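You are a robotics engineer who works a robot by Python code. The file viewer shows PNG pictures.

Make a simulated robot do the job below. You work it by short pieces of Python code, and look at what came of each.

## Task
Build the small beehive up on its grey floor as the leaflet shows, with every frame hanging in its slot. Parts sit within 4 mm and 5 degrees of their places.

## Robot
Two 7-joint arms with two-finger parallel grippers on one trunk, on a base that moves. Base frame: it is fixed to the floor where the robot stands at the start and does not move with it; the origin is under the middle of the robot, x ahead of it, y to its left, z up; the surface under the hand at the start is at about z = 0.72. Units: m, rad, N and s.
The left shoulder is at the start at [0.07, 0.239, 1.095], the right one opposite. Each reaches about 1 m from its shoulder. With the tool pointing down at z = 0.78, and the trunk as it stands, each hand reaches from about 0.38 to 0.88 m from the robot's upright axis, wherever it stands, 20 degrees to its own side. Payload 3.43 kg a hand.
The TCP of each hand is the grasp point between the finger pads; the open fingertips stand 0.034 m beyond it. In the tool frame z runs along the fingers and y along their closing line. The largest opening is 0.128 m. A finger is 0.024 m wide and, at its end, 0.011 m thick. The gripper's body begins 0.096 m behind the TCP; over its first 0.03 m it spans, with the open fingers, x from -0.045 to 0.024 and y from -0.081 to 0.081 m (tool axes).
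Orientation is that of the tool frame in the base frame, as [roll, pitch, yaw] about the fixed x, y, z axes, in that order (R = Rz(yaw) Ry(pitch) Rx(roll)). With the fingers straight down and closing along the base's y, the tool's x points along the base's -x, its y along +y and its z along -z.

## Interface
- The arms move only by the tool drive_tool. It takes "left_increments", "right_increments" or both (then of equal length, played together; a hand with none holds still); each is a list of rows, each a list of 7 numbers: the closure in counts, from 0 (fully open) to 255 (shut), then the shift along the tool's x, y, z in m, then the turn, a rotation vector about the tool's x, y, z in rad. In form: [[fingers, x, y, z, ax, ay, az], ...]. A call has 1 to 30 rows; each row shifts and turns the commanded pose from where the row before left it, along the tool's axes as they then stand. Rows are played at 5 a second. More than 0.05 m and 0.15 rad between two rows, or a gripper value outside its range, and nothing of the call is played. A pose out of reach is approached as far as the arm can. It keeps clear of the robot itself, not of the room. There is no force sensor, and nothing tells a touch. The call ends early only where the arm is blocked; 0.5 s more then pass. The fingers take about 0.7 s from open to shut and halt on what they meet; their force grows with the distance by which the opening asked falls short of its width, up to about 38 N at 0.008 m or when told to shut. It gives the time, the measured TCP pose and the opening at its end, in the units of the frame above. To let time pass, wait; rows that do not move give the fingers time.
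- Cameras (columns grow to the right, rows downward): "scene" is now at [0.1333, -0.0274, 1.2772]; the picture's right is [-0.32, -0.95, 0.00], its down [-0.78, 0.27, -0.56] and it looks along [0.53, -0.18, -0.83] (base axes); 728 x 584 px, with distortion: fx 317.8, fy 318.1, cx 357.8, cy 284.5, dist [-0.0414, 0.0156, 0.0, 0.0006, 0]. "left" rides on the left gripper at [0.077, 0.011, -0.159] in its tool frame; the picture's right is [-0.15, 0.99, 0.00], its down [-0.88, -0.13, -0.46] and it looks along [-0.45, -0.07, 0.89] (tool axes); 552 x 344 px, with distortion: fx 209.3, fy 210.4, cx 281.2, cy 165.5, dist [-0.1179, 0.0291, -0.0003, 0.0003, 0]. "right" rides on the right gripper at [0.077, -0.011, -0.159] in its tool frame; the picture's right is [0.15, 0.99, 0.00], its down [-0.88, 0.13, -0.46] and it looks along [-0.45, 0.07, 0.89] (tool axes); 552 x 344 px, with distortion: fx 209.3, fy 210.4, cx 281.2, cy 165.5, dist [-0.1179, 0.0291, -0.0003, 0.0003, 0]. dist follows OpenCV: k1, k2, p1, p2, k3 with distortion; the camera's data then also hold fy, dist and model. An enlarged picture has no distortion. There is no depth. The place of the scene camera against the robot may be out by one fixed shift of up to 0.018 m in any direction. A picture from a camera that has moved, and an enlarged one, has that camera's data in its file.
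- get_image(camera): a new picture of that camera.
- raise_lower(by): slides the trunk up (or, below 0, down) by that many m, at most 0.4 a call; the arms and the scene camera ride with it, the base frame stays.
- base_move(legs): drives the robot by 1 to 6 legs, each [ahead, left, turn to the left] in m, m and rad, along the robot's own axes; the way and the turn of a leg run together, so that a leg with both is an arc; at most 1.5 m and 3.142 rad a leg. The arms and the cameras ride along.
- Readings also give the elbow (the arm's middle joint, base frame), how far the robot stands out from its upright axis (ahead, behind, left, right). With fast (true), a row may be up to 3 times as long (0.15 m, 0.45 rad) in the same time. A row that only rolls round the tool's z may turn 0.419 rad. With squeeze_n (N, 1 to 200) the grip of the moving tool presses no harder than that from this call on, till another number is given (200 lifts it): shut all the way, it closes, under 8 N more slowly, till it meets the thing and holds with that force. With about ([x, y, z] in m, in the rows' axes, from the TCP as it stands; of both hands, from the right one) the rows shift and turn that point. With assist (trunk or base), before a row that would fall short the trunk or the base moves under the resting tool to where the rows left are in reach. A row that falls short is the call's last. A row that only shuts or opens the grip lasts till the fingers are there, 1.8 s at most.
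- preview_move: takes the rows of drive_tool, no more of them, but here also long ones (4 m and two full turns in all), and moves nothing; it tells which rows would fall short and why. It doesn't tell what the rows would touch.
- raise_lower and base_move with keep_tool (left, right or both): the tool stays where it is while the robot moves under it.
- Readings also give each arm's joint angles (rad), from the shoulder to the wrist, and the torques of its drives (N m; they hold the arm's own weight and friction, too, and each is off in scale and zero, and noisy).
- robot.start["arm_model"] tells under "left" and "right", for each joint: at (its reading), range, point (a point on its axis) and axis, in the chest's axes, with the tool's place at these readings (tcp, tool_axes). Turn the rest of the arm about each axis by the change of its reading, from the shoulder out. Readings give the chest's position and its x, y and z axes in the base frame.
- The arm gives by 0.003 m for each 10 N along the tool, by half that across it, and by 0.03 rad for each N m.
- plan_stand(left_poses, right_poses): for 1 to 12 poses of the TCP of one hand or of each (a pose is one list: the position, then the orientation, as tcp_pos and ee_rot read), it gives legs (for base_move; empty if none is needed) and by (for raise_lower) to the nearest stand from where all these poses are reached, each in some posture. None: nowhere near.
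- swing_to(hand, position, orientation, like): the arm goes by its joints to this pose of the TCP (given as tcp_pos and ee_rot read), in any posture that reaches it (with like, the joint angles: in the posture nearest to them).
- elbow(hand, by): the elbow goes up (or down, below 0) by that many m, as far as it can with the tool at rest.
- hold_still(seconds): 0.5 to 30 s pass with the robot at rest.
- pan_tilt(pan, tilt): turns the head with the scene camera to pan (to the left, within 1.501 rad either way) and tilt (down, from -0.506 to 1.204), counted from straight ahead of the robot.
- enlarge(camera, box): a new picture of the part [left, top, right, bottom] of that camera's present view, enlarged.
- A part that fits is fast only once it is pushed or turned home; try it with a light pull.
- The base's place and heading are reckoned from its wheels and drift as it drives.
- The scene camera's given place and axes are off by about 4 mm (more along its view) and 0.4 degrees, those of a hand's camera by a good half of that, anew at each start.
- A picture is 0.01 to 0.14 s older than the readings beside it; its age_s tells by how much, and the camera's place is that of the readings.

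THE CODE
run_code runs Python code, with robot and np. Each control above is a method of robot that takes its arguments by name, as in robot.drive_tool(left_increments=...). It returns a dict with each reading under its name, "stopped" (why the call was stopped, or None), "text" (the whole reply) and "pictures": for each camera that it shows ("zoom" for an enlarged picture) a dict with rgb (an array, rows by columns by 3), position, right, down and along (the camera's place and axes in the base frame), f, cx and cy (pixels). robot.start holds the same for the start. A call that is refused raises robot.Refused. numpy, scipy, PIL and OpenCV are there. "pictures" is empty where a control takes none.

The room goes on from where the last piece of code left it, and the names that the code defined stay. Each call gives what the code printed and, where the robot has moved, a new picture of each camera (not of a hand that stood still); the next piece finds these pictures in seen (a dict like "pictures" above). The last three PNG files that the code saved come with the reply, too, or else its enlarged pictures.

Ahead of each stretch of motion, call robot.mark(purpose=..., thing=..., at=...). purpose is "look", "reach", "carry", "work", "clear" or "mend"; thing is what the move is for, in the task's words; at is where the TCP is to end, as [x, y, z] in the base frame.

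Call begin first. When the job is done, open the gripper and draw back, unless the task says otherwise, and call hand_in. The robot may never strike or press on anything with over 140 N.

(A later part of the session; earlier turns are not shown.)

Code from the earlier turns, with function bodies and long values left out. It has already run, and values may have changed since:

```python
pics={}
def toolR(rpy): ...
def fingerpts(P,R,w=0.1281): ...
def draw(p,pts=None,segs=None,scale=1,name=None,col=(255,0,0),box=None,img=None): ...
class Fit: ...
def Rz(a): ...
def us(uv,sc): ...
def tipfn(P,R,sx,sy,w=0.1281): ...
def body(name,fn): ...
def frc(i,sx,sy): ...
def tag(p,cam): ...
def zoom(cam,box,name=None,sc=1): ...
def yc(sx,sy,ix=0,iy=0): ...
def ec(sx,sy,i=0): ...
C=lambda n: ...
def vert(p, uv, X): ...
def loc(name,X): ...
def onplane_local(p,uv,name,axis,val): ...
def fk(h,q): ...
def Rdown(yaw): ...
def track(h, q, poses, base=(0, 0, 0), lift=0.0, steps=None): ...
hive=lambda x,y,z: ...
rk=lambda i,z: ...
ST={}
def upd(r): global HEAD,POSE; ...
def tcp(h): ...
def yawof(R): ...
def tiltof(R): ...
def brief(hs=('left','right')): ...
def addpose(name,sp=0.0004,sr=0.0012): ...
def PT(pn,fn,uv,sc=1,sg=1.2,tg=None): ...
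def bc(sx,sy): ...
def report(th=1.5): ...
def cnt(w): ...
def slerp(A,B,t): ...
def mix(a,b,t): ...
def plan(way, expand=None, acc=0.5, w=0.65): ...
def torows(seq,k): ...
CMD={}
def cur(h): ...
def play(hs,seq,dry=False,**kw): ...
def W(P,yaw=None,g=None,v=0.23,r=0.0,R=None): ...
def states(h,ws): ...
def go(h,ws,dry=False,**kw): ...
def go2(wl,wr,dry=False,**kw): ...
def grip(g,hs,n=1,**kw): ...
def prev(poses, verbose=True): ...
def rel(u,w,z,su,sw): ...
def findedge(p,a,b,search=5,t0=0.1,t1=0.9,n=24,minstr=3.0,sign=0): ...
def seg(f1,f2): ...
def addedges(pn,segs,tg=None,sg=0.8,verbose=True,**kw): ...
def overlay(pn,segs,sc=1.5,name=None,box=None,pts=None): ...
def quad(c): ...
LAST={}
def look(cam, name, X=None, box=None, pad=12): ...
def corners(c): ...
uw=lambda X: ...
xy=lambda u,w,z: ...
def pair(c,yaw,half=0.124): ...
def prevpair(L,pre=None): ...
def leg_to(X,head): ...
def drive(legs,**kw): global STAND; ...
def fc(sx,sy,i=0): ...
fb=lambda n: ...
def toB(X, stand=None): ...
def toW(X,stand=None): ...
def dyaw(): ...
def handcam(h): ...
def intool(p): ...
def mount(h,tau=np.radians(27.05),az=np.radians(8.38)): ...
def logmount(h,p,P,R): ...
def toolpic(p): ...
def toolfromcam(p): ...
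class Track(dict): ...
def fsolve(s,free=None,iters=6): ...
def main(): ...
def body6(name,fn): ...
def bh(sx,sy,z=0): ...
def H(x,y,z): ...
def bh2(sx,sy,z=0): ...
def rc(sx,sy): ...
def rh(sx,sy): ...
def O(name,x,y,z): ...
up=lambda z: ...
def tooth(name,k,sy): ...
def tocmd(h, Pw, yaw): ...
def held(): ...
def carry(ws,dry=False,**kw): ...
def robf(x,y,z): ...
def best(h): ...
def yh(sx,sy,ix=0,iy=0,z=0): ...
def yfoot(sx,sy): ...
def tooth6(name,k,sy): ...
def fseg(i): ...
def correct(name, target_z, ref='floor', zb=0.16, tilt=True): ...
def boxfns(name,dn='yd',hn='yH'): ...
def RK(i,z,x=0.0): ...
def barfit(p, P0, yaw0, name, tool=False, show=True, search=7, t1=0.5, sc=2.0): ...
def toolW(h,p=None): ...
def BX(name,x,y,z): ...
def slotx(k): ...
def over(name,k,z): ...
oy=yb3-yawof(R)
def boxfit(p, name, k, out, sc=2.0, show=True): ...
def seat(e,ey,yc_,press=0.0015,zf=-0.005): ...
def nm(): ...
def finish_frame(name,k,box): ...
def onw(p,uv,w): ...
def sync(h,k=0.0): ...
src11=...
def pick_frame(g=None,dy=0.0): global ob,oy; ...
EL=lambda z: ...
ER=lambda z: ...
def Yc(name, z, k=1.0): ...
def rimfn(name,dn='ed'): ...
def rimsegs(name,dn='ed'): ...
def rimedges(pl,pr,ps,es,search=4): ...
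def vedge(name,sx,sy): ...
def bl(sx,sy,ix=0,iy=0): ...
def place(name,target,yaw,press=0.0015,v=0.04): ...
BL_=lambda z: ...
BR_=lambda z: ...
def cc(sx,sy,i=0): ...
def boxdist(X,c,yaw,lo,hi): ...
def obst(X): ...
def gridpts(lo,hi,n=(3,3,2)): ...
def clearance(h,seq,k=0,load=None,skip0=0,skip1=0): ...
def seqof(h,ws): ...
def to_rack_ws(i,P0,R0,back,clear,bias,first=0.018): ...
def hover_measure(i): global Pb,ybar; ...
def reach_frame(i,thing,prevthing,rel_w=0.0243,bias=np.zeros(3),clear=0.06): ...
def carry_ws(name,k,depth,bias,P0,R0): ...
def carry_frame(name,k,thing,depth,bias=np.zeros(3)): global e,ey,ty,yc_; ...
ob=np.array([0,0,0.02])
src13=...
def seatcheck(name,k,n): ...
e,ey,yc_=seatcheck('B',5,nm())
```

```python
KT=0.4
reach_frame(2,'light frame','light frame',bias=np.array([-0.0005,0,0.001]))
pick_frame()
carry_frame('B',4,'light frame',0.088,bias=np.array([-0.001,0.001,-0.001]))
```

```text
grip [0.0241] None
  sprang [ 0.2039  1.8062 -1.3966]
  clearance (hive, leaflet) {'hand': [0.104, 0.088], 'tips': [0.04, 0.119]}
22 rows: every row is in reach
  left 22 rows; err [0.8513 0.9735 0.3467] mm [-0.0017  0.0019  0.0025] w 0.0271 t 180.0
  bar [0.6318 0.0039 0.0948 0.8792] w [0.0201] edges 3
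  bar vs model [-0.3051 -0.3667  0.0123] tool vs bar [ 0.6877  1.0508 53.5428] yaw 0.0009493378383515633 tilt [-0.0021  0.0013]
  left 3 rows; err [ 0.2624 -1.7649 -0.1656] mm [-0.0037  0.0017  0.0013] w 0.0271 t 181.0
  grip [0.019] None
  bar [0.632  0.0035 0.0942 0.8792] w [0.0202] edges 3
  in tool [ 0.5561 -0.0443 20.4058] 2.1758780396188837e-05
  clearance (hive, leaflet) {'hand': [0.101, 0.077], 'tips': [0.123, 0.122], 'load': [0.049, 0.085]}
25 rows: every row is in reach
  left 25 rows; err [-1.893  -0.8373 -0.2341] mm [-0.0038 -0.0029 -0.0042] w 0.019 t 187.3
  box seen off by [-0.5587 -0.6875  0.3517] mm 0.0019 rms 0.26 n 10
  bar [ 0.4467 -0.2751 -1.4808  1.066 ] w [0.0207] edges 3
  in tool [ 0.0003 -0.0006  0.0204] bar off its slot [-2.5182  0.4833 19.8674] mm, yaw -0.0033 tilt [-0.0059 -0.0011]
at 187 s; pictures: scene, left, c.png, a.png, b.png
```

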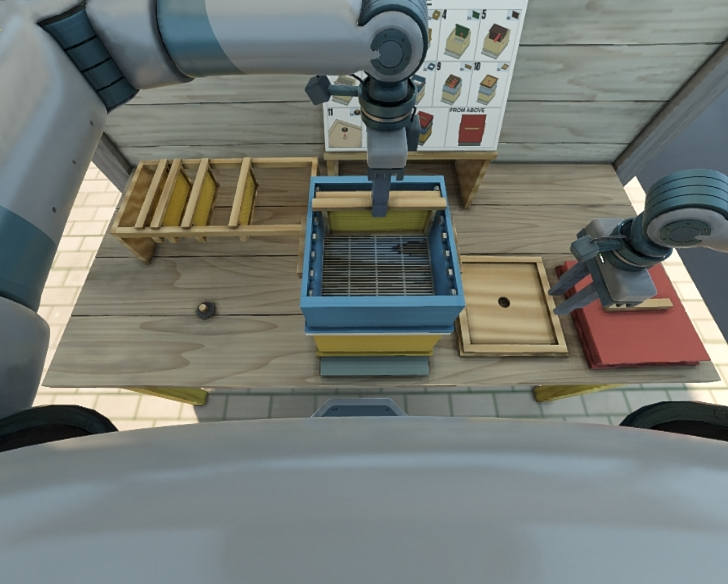

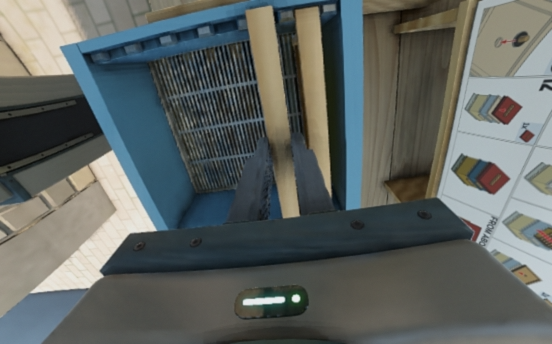

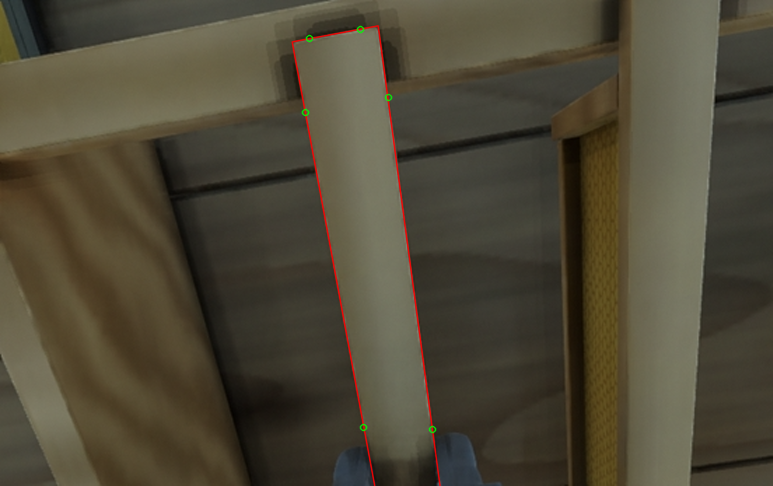

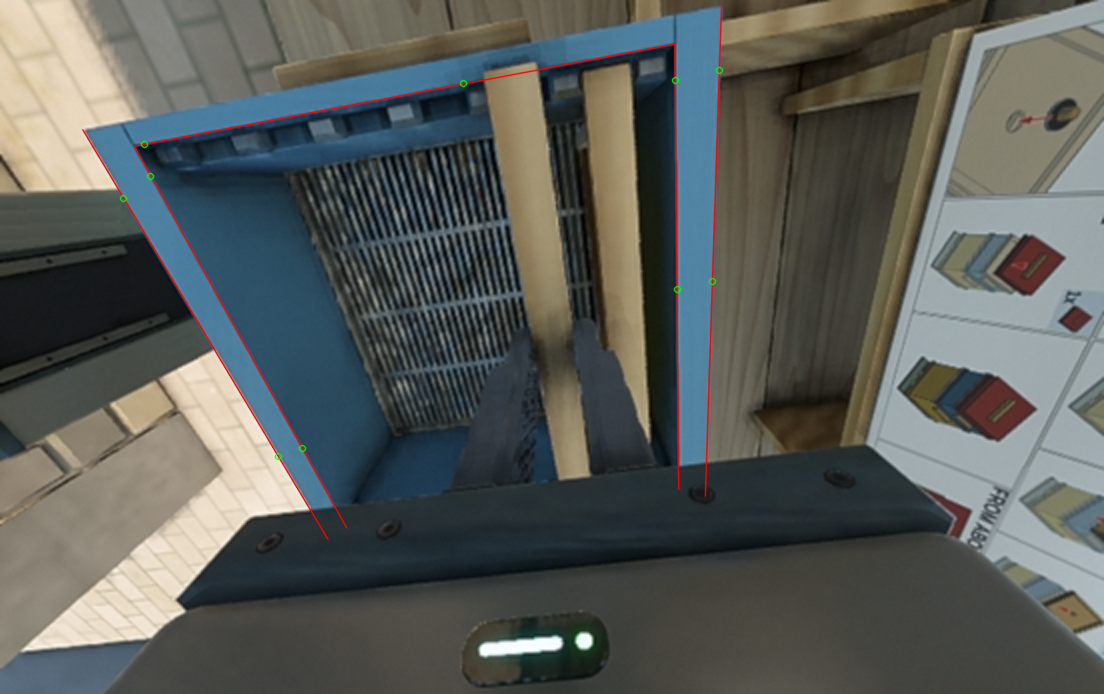

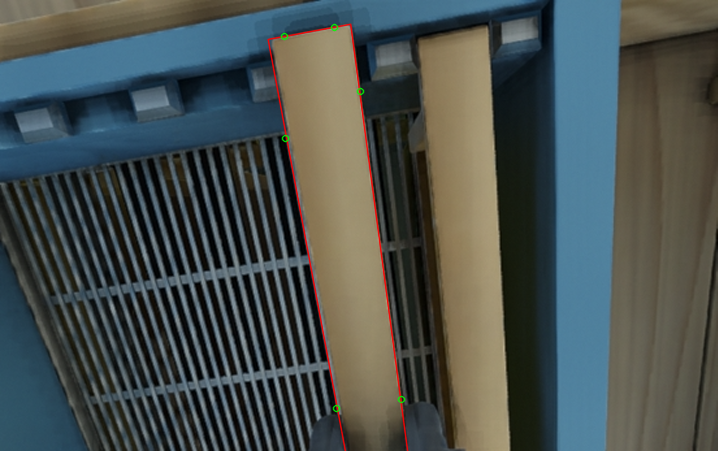

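```python
finish_frame('B',4,[290,160,470,305])
reach_frame(4,'light frame','light frame',bias=np.array([-0.0005,0,0.001]))
pick_frame()
carry_frame('B',3,'light frame',0.088,bias=np.array([0.0,0.001,-0.001]))
overlay('sx',[],1.3,name='d')
```

```text
left 4 rows; err [-0.9413  0.9475 -0.8667] mm [-0.      0.0004 -0.0035] w 0.019 t 188.5
  box seen off by [-0.7302 -0.4226  0.588 ] mm 0.0035 rms 0.57 n 10
  seated: bar off its slot [ 0.4786  0.4366 -4.3212] dT [ 0.84 -0.67 -0.02  0.08  0.04  0.2   0.  ]
  grip [0.0238] None
  sprang [ 1.5089  0.7626 -1.8555]
  clearance (hive, leaflet) {'hand': [0.111, 0.155], 'tips': [0.037, 0.166]}
20 rows: every row is in reach
  left 20 rows; err [-2.5543  1.4023  1.1467] mm [ 0.002  -0.0049  0.0035] w 0.0268 t 193.7
  bar [0.6242 0.08   0.0944 0.8792] w [0.0202] edges 3
  bar vs model [-0.6206 -1.0171  0.0159] tool vs bar [-1.5381  2.1989 54.7587] yaw 0.003958391604602388 tilt [-0.0019 -0.0054]
  left 4 rows; err [ 0.783  -1.491  -0.6693] mm [ 0.0007 -0.0009  0.0037] w 0.0268 t 195.0
  grip [0.019] None
  bar [0.625  0.0806 0.0961 0.8792] w [0.0201] edges 3
  in tool [-0.351  -0.0404 20.0287] -0.0011278248677151353
  clearance (hive, leaflet) {'hand': [0.136, 0.149], 'tips': [0.123, 0.197], 'load': [0.049, 0.121]}
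25 rows: every row is in reach
  left 25 rows; err [-2.1802 -1.9118 -1.357 ] mm [ 0.0036  0.0049 -0.0024] w 0.019 t 201.6
  box seen off by [-1.7654  0.6102 -0.1903] mm 0.0019 rms 0.27 n 12
  bar [ 0.4116 -0.2776 -1.4769  1.0663] w [0.0202] edges 3
  in tool [-0.0003  0.0004  0.02  ] bar off its slot [-1.671  -0.2012 20.7514] mm, yaw -0.0046 tilt [0.0025 0.0032]
at 202 s; pictures: scene, left, a.png, b.png, d.png
```

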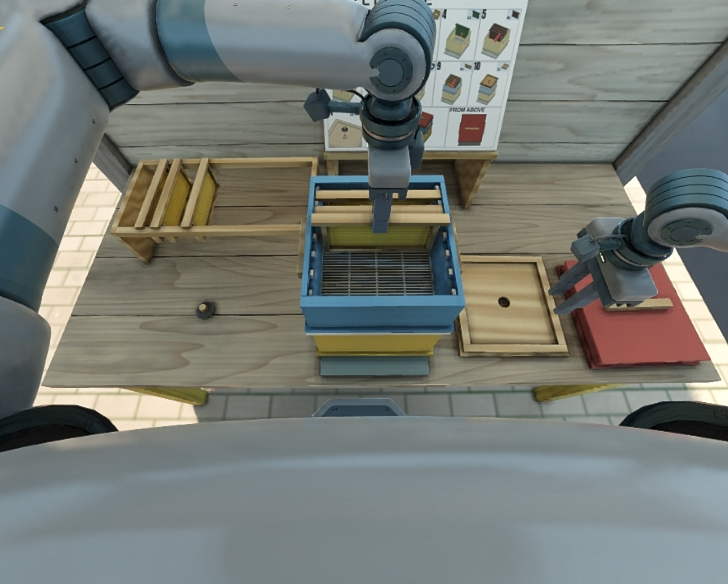

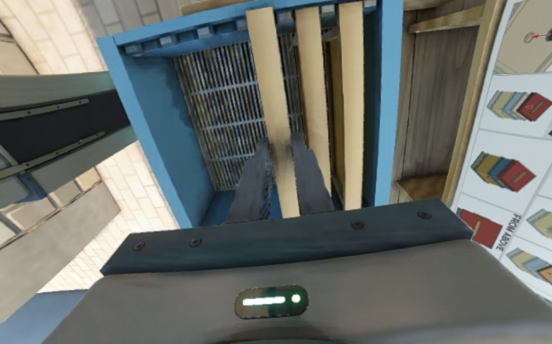

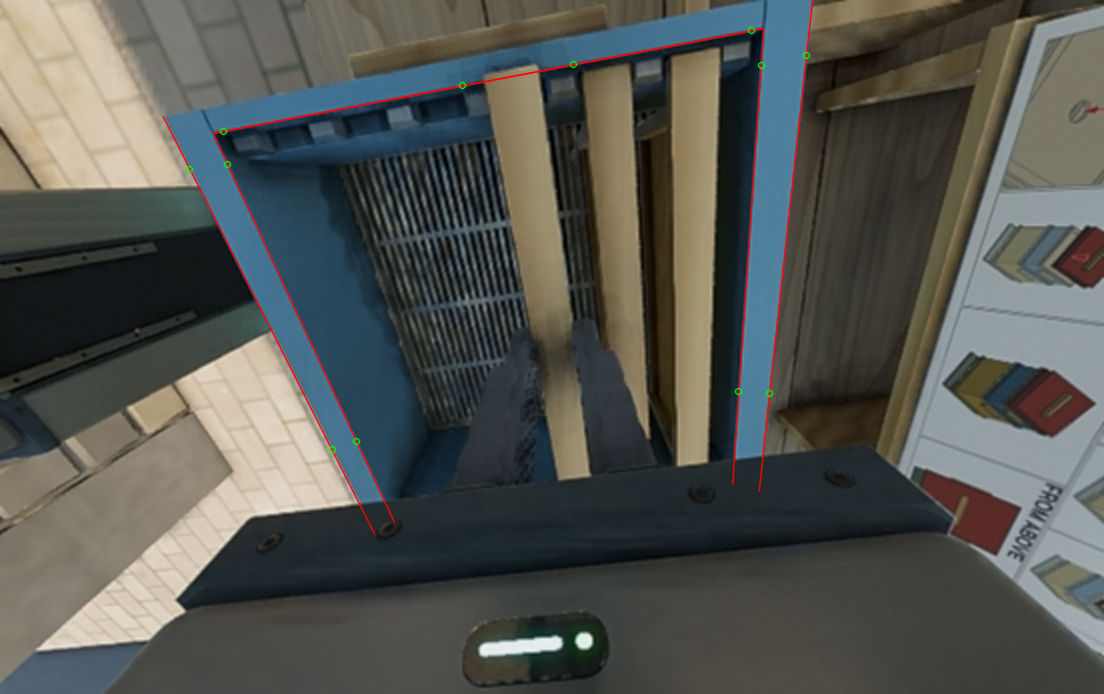

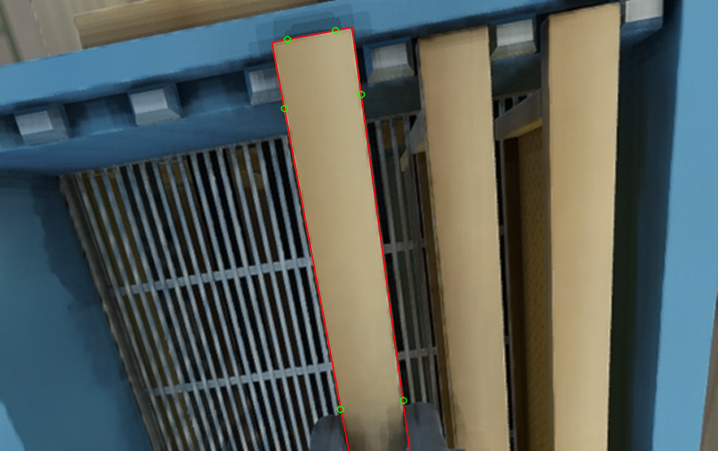

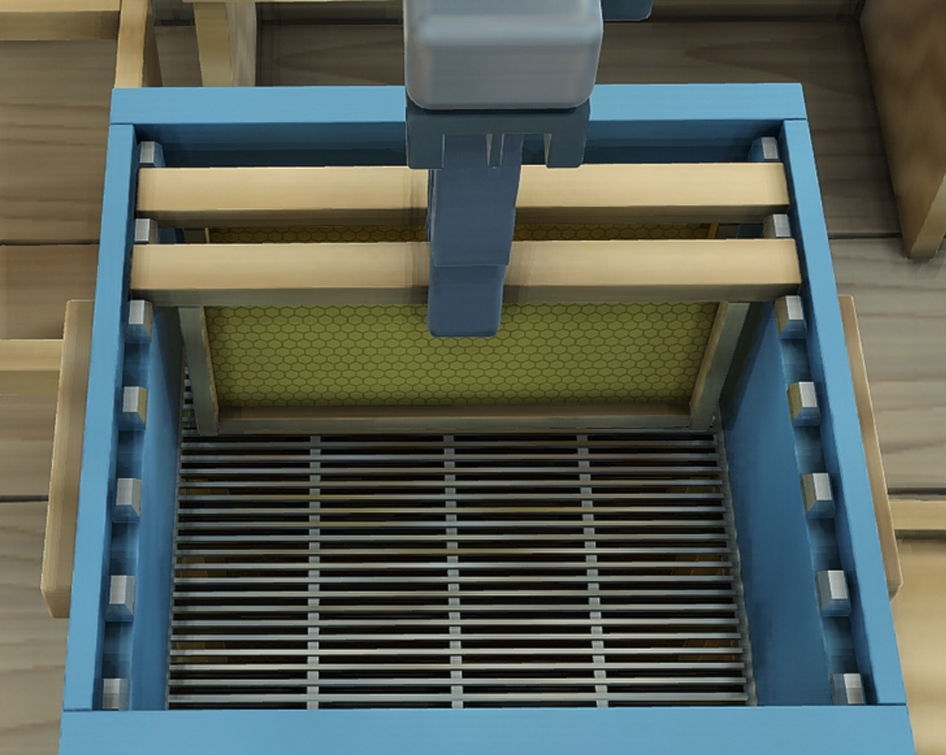

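```python
finish_frame('B',3,[290,160,470,305])
reach_frame(7,'light frame','light frame',bias=np.array([0.0,-0.001,0.001]))
pick_frame()
carry_frame('B',2,'light frame',0.088,bias=np.array([0.0,0.001,-0.001]))
overlay('sx',[],1.3,name='d')
```

```text
left 4 rows; err [-1.2304 -2.0432  1.2944] mm [-0.001   0.0005 -0.008 ] w 0.019 t 202.9
  box seen off by [-0.1058  0.2249  1.0669] mm 0.0019 rms 0.39 n 12
  seated: bar off its slot [ 0.0645 -0.8587 -4.3536] dT [-1.16 -0.16 -2.19  0.29  0.3  -0.66  0.13]
  grip [0.0242] None
  sprang [ 0.4666  0.1587 -2.2926]
  clearance (hive, leaflet) {'hand': [0.11, 0.225], 'tips': [0.037, 0.218]}
20 rows: every row is in reach
  left 20 rows; err [1.0865 1.3447 0.8467] mm [-0.0037  0.0007 -0.0075] w 0.0276 t 208.4
  bar [0.6141 0.196  0.0962 0.8792] w [0.0202] edges 3
  bar vs model [ 0.3629 -0.0113  0.0138] tool vs bar [ 2.2987  0.5244 54.2738] yaw -0.007297870524250252 tilt [-0.0017 -0.0017]
  left 4 rows; err [-2.8761 -0.538  -1.3672] mm [-0.0017  0.0019  0.0029] w 0.0276 t 209.6
  grip [0.0192] None
  bar [0.6146 0.1955 0.0962 0.8792] w [0.0202] edges 3
  in tool [-0.6815 -0.1435 21.2018] -0.0018067773185952984
  clearance (hive, leaflet) {'hand': [0.137, 0.262], 'tips': [0.124, 0.283], 'load': [0.049, 0.166]}
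23 rows: every row is in reach
  left 23 rows; err [-0.0177 -1.0197 -2.3301] mm [ 0.0029  0.0018 -0.    ] w 0.0192 t 216.0
  box seen off by [-0.0421  0.0598  0.8747] mm 0.0023 rms 0.37 n 12
  bar [ 0.3786 -0.2822 -1.4807  1.0642] w [0.0207] edges 3
  in tool [-0.0006 -0.0007  0.0212] bar off its slot [ 0.1054 -1.1202 17.5868] mm, yaw -0.0022 tilt [0.004  0.0015]
at 216 s; pictures: scene, left, a.png, b.png, d.png
```

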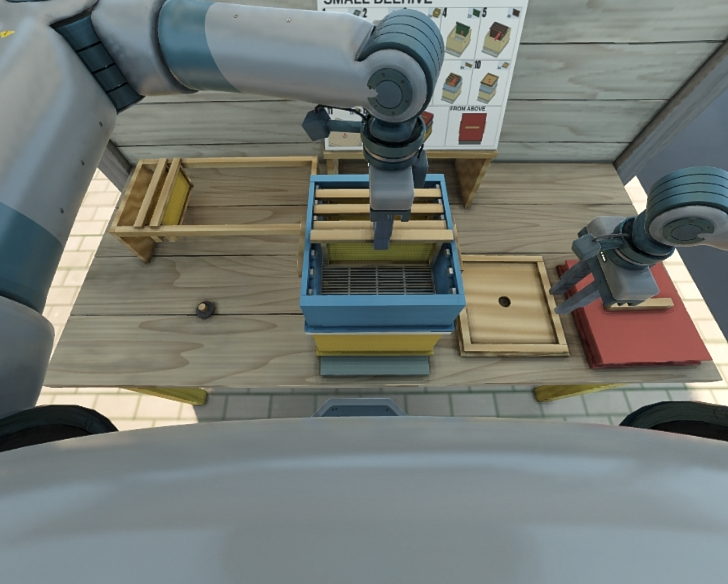

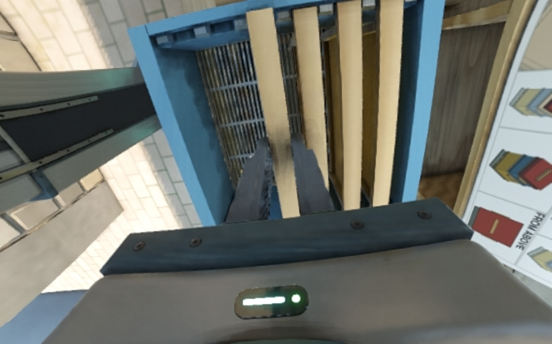

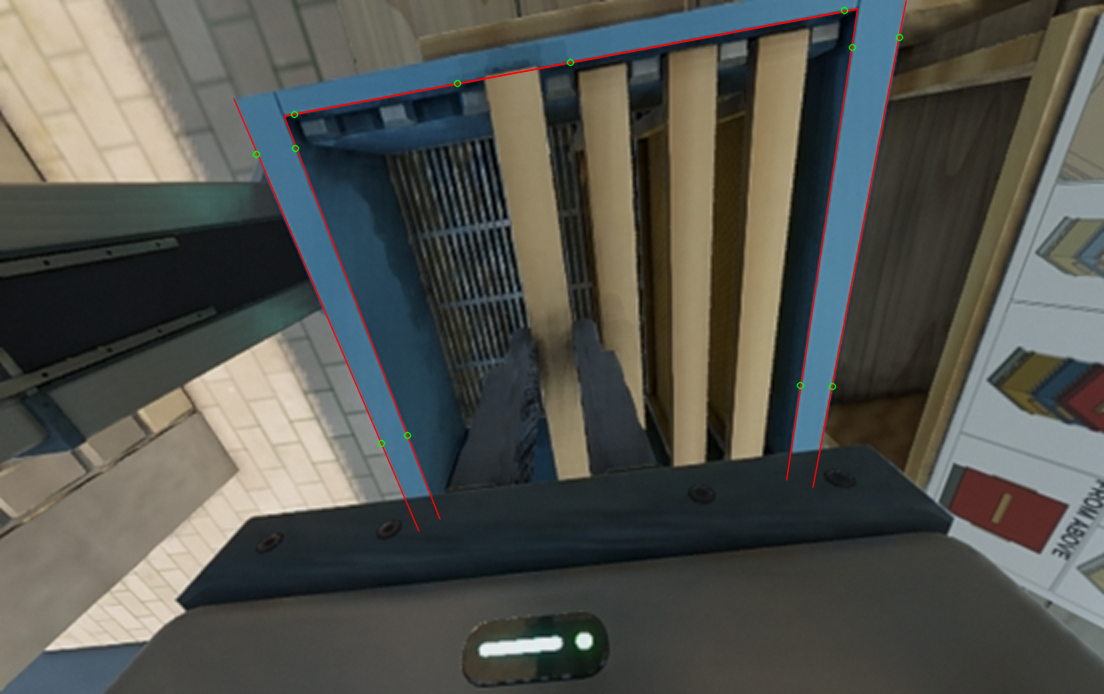

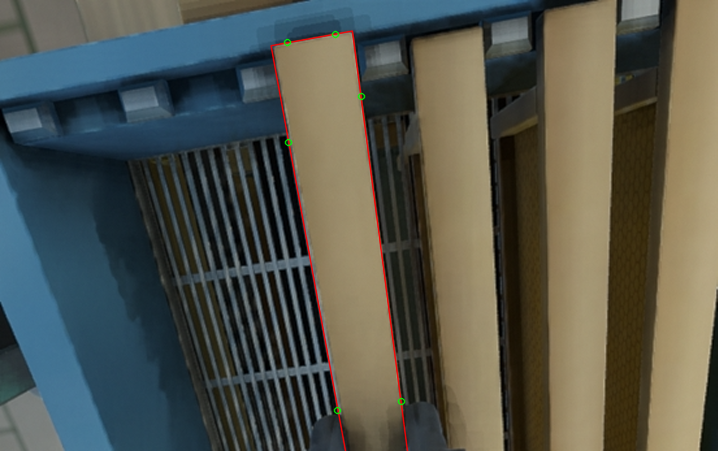

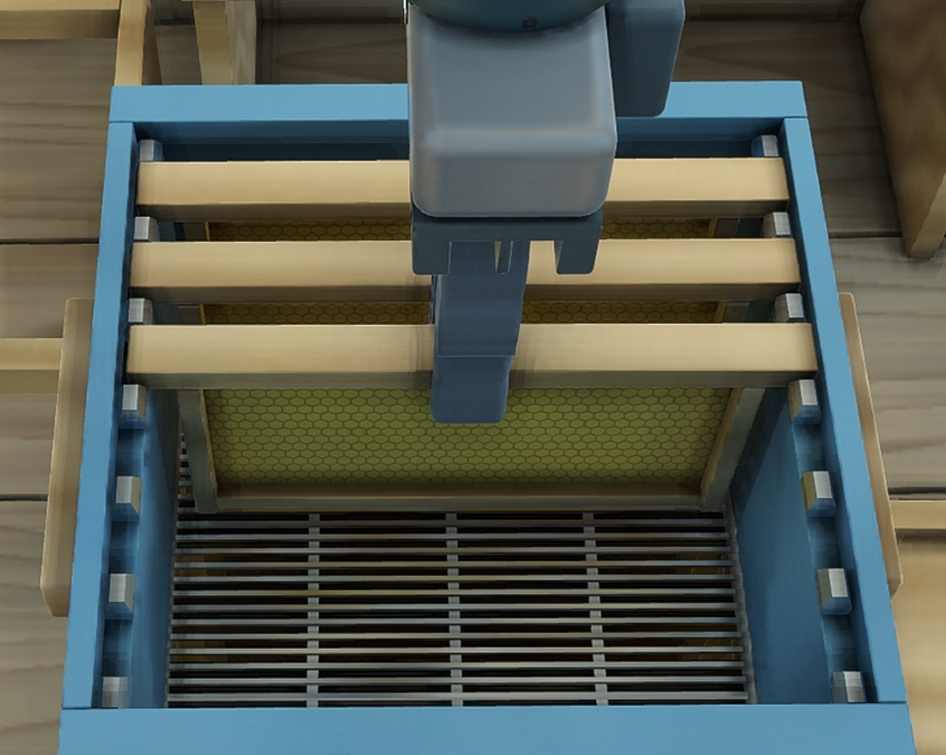

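```python
finish_frame('B',2,[290,160,470,305])
reach_frame(9,'light frame','light frame',rel_w=0.0235,bias=np.array([-0.001,-0.001,0.001]))
pick_frame()
carry_frame('B',1,'light frame',0.088,bias=np.array([0.0,0.0015,0.0]))
overlay('sx',[],1.3,name='d')
```

```text
left 3 rows; err [ 0.3755 -1.3281 -3.0433] mm [ 0.0009  0.0017 -0.0022] w 0.0192 t 217.0
  box seen off by [ 0.3649 -0.3922 -0.0672] mm 0.0007 rms 0.48 n 12
  seated: bar off its slot [ 0.0611  0.4593 -4.944 ] dT [ 0.02 -0.3  -1.13  0.08  0.18 -0.21  0.08]
  grip [0.0234] None
  sprang [-1.5698 -0.2028  0.5908]
  clearance (hive, leaflet) {'hand': [0.112, 0.263], 'tips': [0.039, 0.254]}
21 rows: every row is in reach
  left 21 rows; err [ 2.2402  0.0743 -1.4533] mm [0.0036 0.0003 0.0025] w 0.0273 t 223.6
  bar [0.6064 0.2733 0.0957 0.8792] w [0.0201] edges 3
  bar vs model [-0.1158  0.8161  0.008 ] tool vs bar [ 0.7057  0.6002 53.4251] yaw 0.0006035873063187924 tilt [ 0.0042 -0.0013]
  left 3 rows; err [-0.5575 -1.3436 -1.5613] mm [0.0034 0.0023 0.0024] w 0.0273 t 224.7
  grip [0.0192] None
  bar [0.608  0.2736 0.0953 0.8792] w [0.02] edges 3
  in tool [ 0.0212 -0.0022 19.4129] -0.0009600494613818122
  clearance (hive, leaflet) {'hand': [0.136, 0.311], 'tips': [0.123, 0.318], 'load': [0.05, 0.197]}
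24 rows: every row is in reach
  left 24 rows; err [-2.8925 -1.1784  1.0588] mm [-0.0019 -0.0017  0.0028] w 0.0192 t 231.7
  box seen off by [ 0.1772  0.6397 -0.1598] mm -0.0002 rms 0.13 n 10
  bar [ 0.3404 -0.2849 -1.475   1.0677] w [0.0201] edges 3
  in tool [-0.0001  0.      0.0194] bar off its slot [-3.377  -0.7823 22.0907] mm, yaw 0.0027 tilt [-0.0023 -0.001 ]
at 232 s; pictures: scene, left, a.png, b.png, d.png
```

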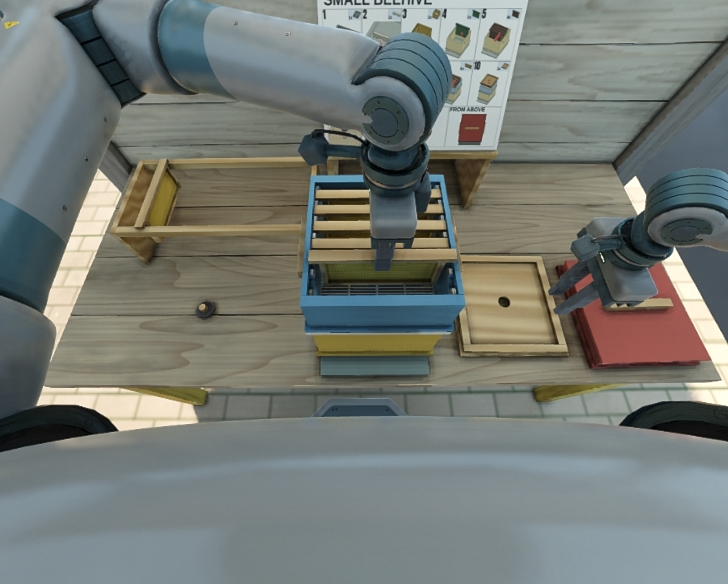

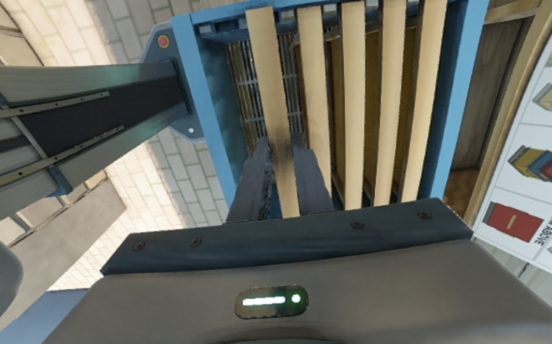

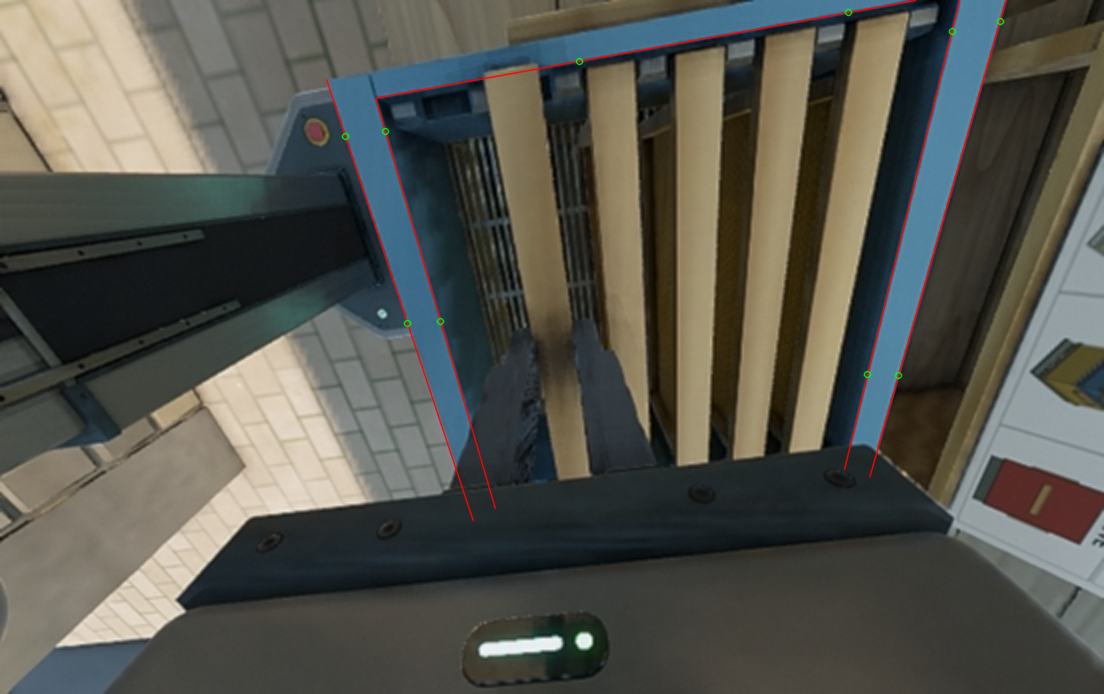

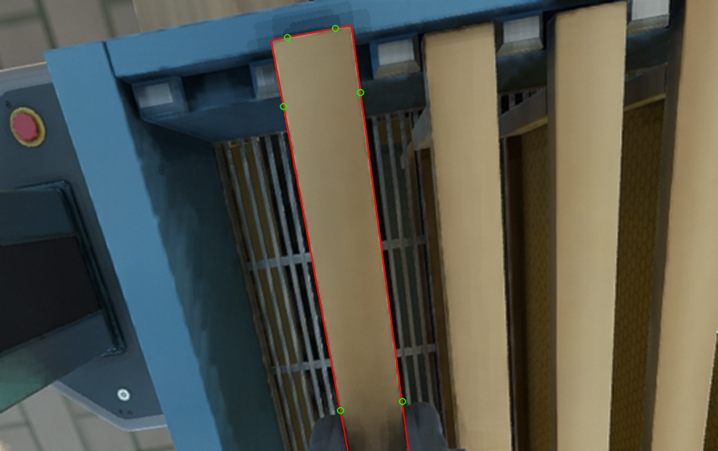

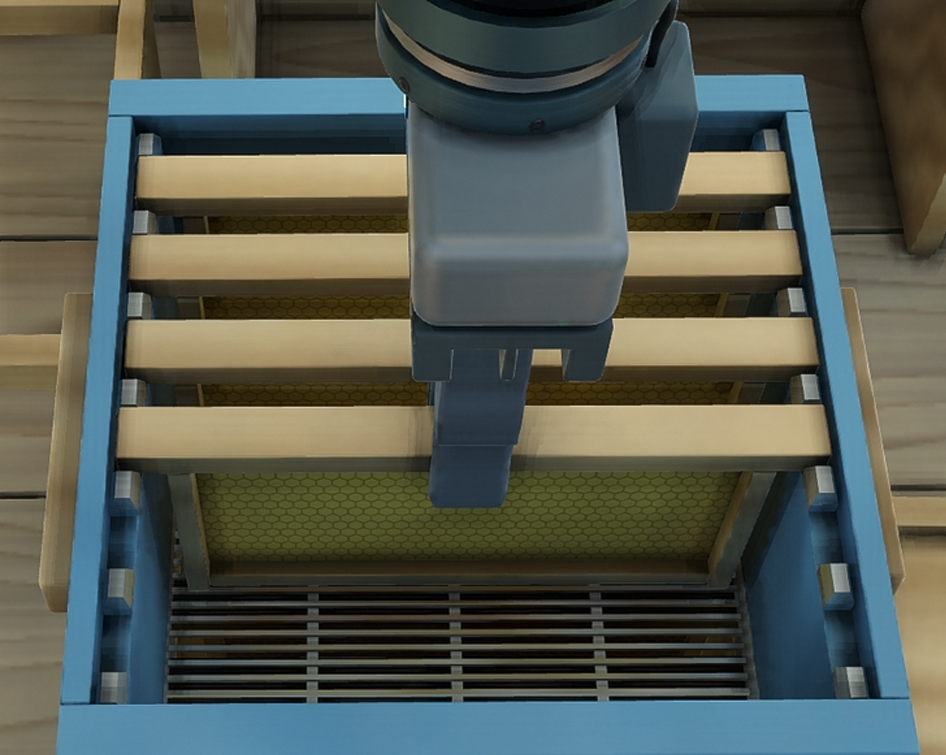

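```python
finish_frame('B',1,[290,160,470,305])
reach_frame(10,'light frame','light frame',rel_w=0.0235,bias=np.array([-0.001,-0.001,0.001]))
pick_frame()
carry_frame('B',0,'light frame',0.088,bias=np.array([0.0015,0.002,0.0]))
overlay('sx',[],1.3,name='d')
```

```text
left 4 rows; err [-3.0001 -0.9156  2.0495] mm [ 0.     -0.0006 -0.0025] w 0.0192 t 232.9
  box seen off by [ 0.8174  0.0569 -0.505 ] mm 0.001 rms 0.24 n 10
  seated: bar off its slot [-0.0517  1.0715 -3.3065] dT [-0.24 -0.67 -0.87  0.03 -0.05 -0.07  0.12]
  grip [0.0232] None
  sprang [-0.815   0.2564 -2.164 ]
  clearance (hive, leaflet) {'hand': [0.109, 0.283], 'tips': [0.036, 0.274]}
22 rows: every row is in reach
  left 22 rows; err [-0.809   0.728  -0.6533] mm [-0.0033 -0.0043 -0.0015] w 0.0273 t 238.7
  bar [0.6024 0.311  0.0947 0.8792] w [0.0202] edges 3
  bar vs model [-0.4    -0.141   0.0152] tool vs bar [-0.6001  0.9587 54.1771] yaw -0.000685406700361671 tilt [-0.0024 -0.0056]
  left 4 rows; err [-0.2067 -1.8376 -1.1685] mm [-0.0033 -0.0043 -0.0006] w 0.0273 t 239.9
  grip [0.0193] None
  bar [0.6021 0.3095 0.0932 0.8792] w [0.0201] edges 3
  in tool [-0.1711 -0.0561 20.9147] 0.0012675448798015049
  clearance (hive, leaflet) {'hand': [0.138, 0.335], 'tips': [0.125, 0.34], 'load': [0.05, 0.217]}
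25 rows: every row is in reach
  left 25 rows; err [ 3.8075 -3.7445 -1.243 ] mm [ 0.0011 -0.0015  0.008 ] w 0.0193 t 246.7
  box seen off by [0.5683 1.4126 1.0597] mm 0.001 rms 0.31 n 10
  bar [ 0.3132 -0.2889 -1.4676  1.0678] w [0.0202] edges 3
  in tool [-0.0001  0.0001  0.0209] bar off its slot [ 4.4155 -2.9544 20.9676] mm, yaw 0.0060 tilt [-0.0035 -0.0019]
at 247 s; pictures: scene, left, a.png, b.png, d.png
```

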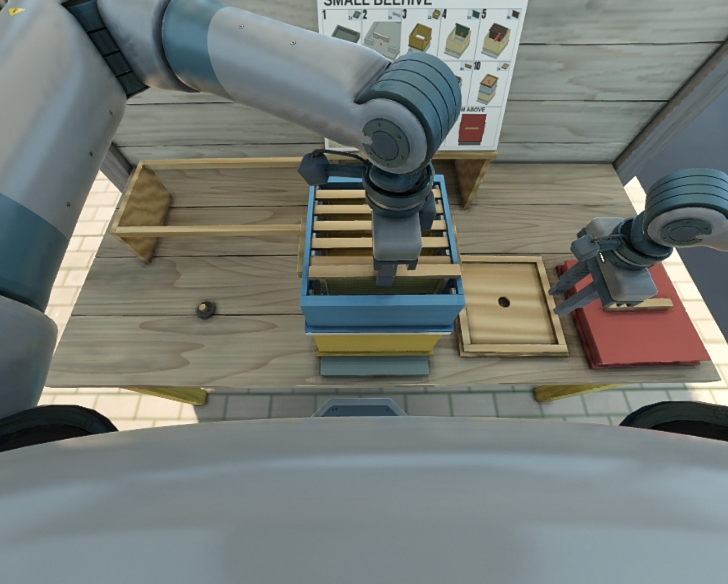

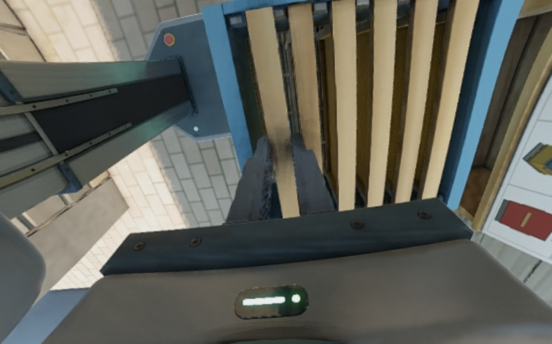

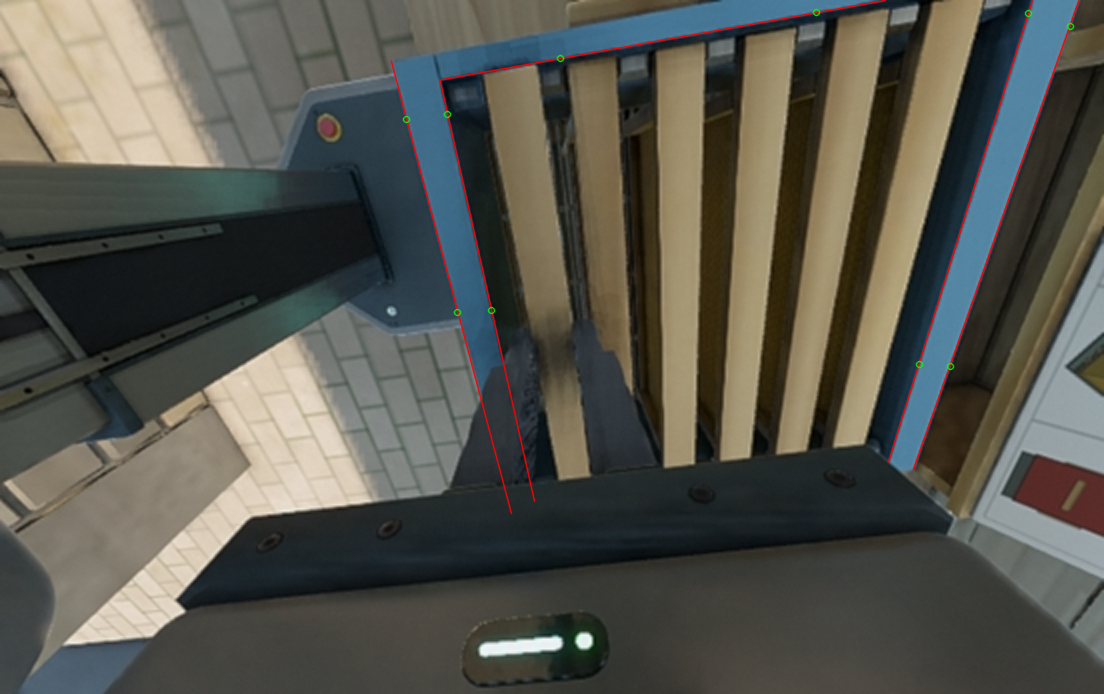

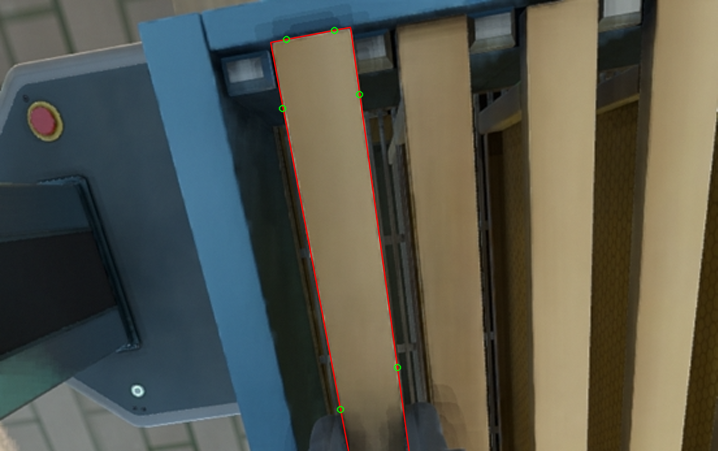

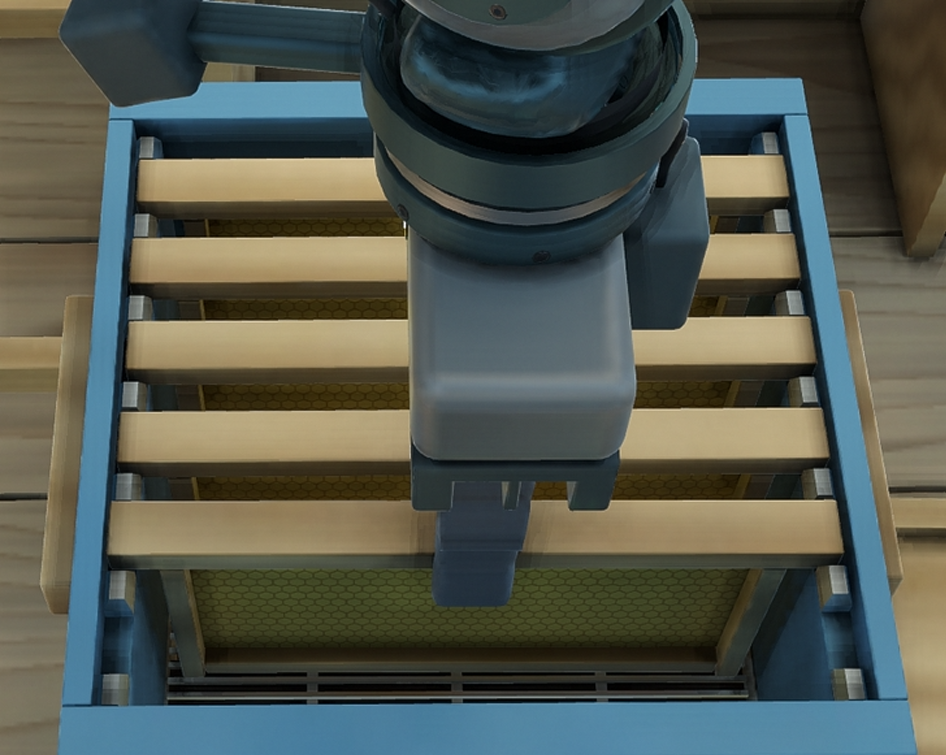

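```python
import inspect
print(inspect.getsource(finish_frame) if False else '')
print(e, ey, yc_)
finish_frame('B',0,[290,160,470,320])
```

```text
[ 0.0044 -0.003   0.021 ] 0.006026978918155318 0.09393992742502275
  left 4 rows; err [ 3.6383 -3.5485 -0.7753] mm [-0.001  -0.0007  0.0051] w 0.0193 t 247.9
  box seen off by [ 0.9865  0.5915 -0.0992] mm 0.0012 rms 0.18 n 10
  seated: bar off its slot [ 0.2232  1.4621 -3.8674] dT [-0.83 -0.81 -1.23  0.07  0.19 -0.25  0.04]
at 248 s; pictures: scene, left, d.png
```

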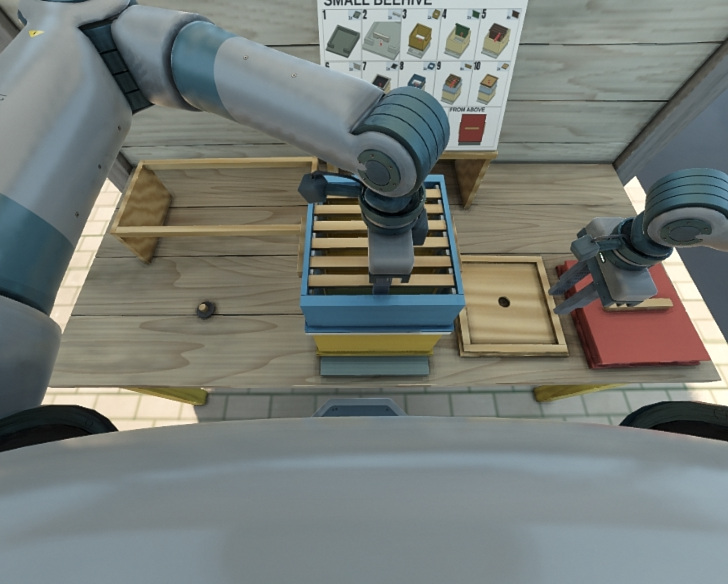

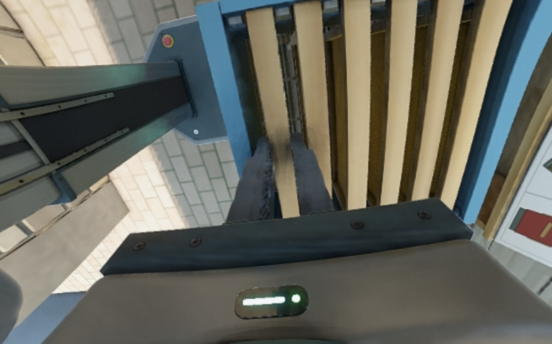

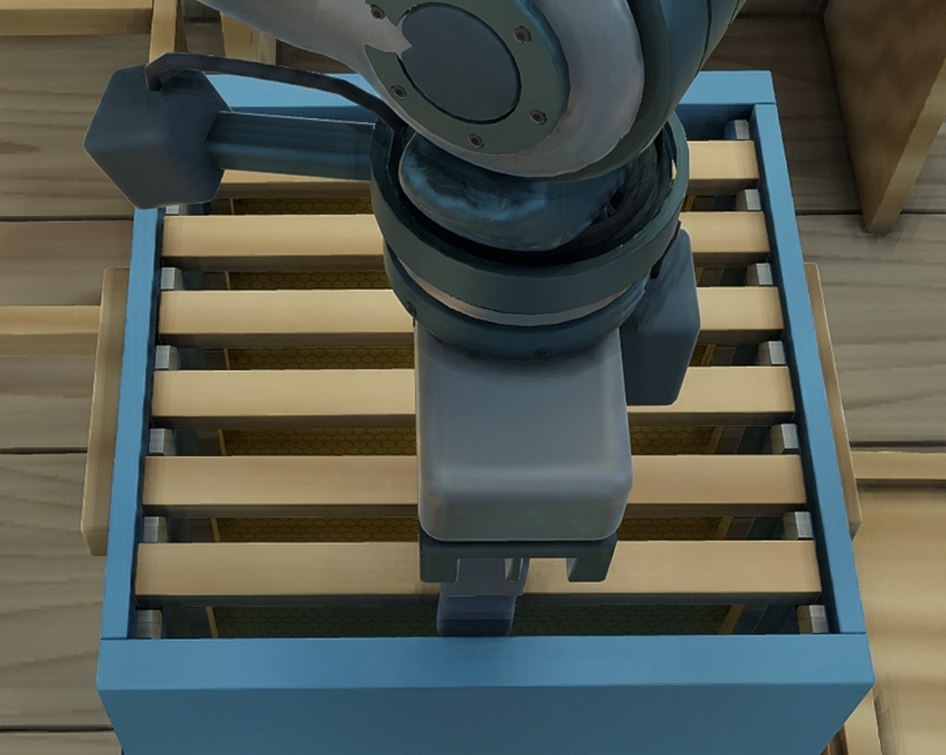

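```python
import inspect
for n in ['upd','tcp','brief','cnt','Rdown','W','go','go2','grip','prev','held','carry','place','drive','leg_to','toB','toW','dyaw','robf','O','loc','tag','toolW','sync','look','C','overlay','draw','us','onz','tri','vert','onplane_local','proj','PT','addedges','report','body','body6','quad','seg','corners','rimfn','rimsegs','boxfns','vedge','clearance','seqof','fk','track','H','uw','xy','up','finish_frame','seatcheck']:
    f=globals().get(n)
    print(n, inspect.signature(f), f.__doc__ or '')
brief()
print(CMD)
```

```text
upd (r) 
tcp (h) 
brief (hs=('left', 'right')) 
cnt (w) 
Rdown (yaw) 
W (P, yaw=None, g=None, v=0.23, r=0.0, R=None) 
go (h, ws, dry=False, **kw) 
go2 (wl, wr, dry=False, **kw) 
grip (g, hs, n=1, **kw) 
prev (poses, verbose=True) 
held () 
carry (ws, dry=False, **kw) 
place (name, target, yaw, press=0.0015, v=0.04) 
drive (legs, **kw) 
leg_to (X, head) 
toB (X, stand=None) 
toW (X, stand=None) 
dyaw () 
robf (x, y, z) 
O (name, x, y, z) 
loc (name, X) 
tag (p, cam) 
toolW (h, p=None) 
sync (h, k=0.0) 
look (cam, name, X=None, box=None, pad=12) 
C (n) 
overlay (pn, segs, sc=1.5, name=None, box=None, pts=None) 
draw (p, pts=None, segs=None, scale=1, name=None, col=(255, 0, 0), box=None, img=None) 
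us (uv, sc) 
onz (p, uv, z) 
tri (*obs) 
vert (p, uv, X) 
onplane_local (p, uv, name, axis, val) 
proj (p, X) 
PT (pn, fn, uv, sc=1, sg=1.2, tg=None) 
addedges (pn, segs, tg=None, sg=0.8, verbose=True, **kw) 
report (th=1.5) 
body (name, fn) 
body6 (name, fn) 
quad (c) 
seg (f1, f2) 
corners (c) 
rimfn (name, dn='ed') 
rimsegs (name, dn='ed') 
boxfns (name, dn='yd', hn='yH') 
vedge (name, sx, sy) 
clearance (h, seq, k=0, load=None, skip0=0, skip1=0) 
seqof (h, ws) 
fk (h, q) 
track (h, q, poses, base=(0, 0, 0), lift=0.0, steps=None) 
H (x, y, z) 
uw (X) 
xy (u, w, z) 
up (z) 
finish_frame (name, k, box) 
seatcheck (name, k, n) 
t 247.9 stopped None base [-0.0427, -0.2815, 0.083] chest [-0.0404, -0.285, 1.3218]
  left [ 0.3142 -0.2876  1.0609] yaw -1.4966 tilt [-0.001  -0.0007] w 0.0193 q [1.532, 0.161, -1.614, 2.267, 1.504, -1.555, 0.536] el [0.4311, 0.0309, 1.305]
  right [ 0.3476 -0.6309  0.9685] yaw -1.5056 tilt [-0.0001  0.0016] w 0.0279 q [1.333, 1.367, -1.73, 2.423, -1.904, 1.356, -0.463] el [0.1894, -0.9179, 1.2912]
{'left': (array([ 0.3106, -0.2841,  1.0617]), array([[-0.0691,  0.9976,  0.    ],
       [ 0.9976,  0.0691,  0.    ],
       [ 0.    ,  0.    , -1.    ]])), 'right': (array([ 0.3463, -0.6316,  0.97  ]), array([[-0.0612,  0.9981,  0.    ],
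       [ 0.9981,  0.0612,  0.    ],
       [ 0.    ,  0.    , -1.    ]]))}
at 248 s; pictures: none, as the robot has not moved
```

```python
q=np.array(ST['left_joint angles'])
r=fk('left',q)
print(type(r), [np.shape(x) for x in r] if isinstance(r,tuple) else r)
for x in r: print(np.round(x,3))
import dis
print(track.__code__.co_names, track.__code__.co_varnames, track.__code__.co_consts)
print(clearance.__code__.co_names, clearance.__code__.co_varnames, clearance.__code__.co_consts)
am=robot.start['arm_model']
print(am['left'])
print(ST['trunk travel left (down, up)'])
```

```text
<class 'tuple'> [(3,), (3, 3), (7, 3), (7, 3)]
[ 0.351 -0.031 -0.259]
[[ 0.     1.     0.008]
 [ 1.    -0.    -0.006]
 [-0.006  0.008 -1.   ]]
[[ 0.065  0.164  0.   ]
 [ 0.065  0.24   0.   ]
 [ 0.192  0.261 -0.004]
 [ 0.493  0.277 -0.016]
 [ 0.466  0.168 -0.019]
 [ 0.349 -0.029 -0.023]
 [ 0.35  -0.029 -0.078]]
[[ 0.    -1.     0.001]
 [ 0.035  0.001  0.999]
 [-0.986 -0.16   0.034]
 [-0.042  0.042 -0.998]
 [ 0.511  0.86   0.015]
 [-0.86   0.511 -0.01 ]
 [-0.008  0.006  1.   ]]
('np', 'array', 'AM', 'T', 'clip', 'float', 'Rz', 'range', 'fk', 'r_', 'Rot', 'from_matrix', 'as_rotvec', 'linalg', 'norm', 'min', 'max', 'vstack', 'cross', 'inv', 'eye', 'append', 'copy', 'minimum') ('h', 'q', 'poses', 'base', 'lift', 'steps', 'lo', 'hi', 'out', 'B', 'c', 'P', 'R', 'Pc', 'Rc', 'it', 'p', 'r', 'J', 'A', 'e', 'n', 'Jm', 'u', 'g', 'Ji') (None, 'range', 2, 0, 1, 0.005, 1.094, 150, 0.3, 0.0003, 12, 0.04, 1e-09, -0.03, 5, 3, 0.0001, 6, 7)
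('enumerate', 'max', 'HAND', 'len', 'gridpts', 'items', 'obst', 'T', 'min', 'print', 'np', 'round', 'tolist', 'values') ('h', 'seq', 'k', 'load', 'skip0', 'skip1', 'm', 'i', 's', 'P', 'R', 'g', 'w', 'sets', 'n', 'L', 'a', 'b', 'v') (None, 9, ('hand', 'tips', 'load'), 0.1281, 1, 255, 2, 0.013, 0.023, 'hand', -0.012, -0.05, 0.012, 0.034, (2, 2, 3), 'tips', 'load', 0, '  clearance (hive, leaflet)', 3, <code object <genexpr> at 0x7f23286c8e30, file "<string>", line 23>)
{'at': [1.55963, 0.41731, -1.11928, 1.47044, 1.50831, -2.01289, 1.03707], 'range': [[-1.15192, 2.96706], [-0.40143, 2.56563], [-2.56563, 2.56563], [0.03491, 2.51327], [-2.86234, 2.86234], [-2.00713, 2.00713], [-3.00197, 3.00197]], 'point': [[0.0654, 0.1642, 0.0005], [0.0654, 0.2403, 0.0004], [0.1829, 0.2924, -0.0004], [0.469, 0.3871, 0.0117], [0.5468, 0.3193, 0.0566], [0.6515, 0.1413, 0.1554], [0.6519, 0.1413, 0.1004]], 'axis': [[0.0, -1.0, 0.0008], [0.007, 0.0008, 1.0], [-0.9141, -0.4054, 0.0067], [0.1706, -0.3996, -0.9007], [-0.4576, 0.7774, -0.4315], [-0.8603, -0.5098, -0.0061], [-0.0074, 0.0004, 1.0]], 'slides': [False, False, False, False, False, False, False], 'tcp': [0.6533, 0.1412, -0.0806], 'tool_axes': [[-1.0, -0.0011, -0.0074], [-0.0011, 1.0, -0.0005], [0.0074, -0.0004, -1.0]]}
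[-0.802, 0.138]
at 248 s; pictures: none, as the robot has not moved
```

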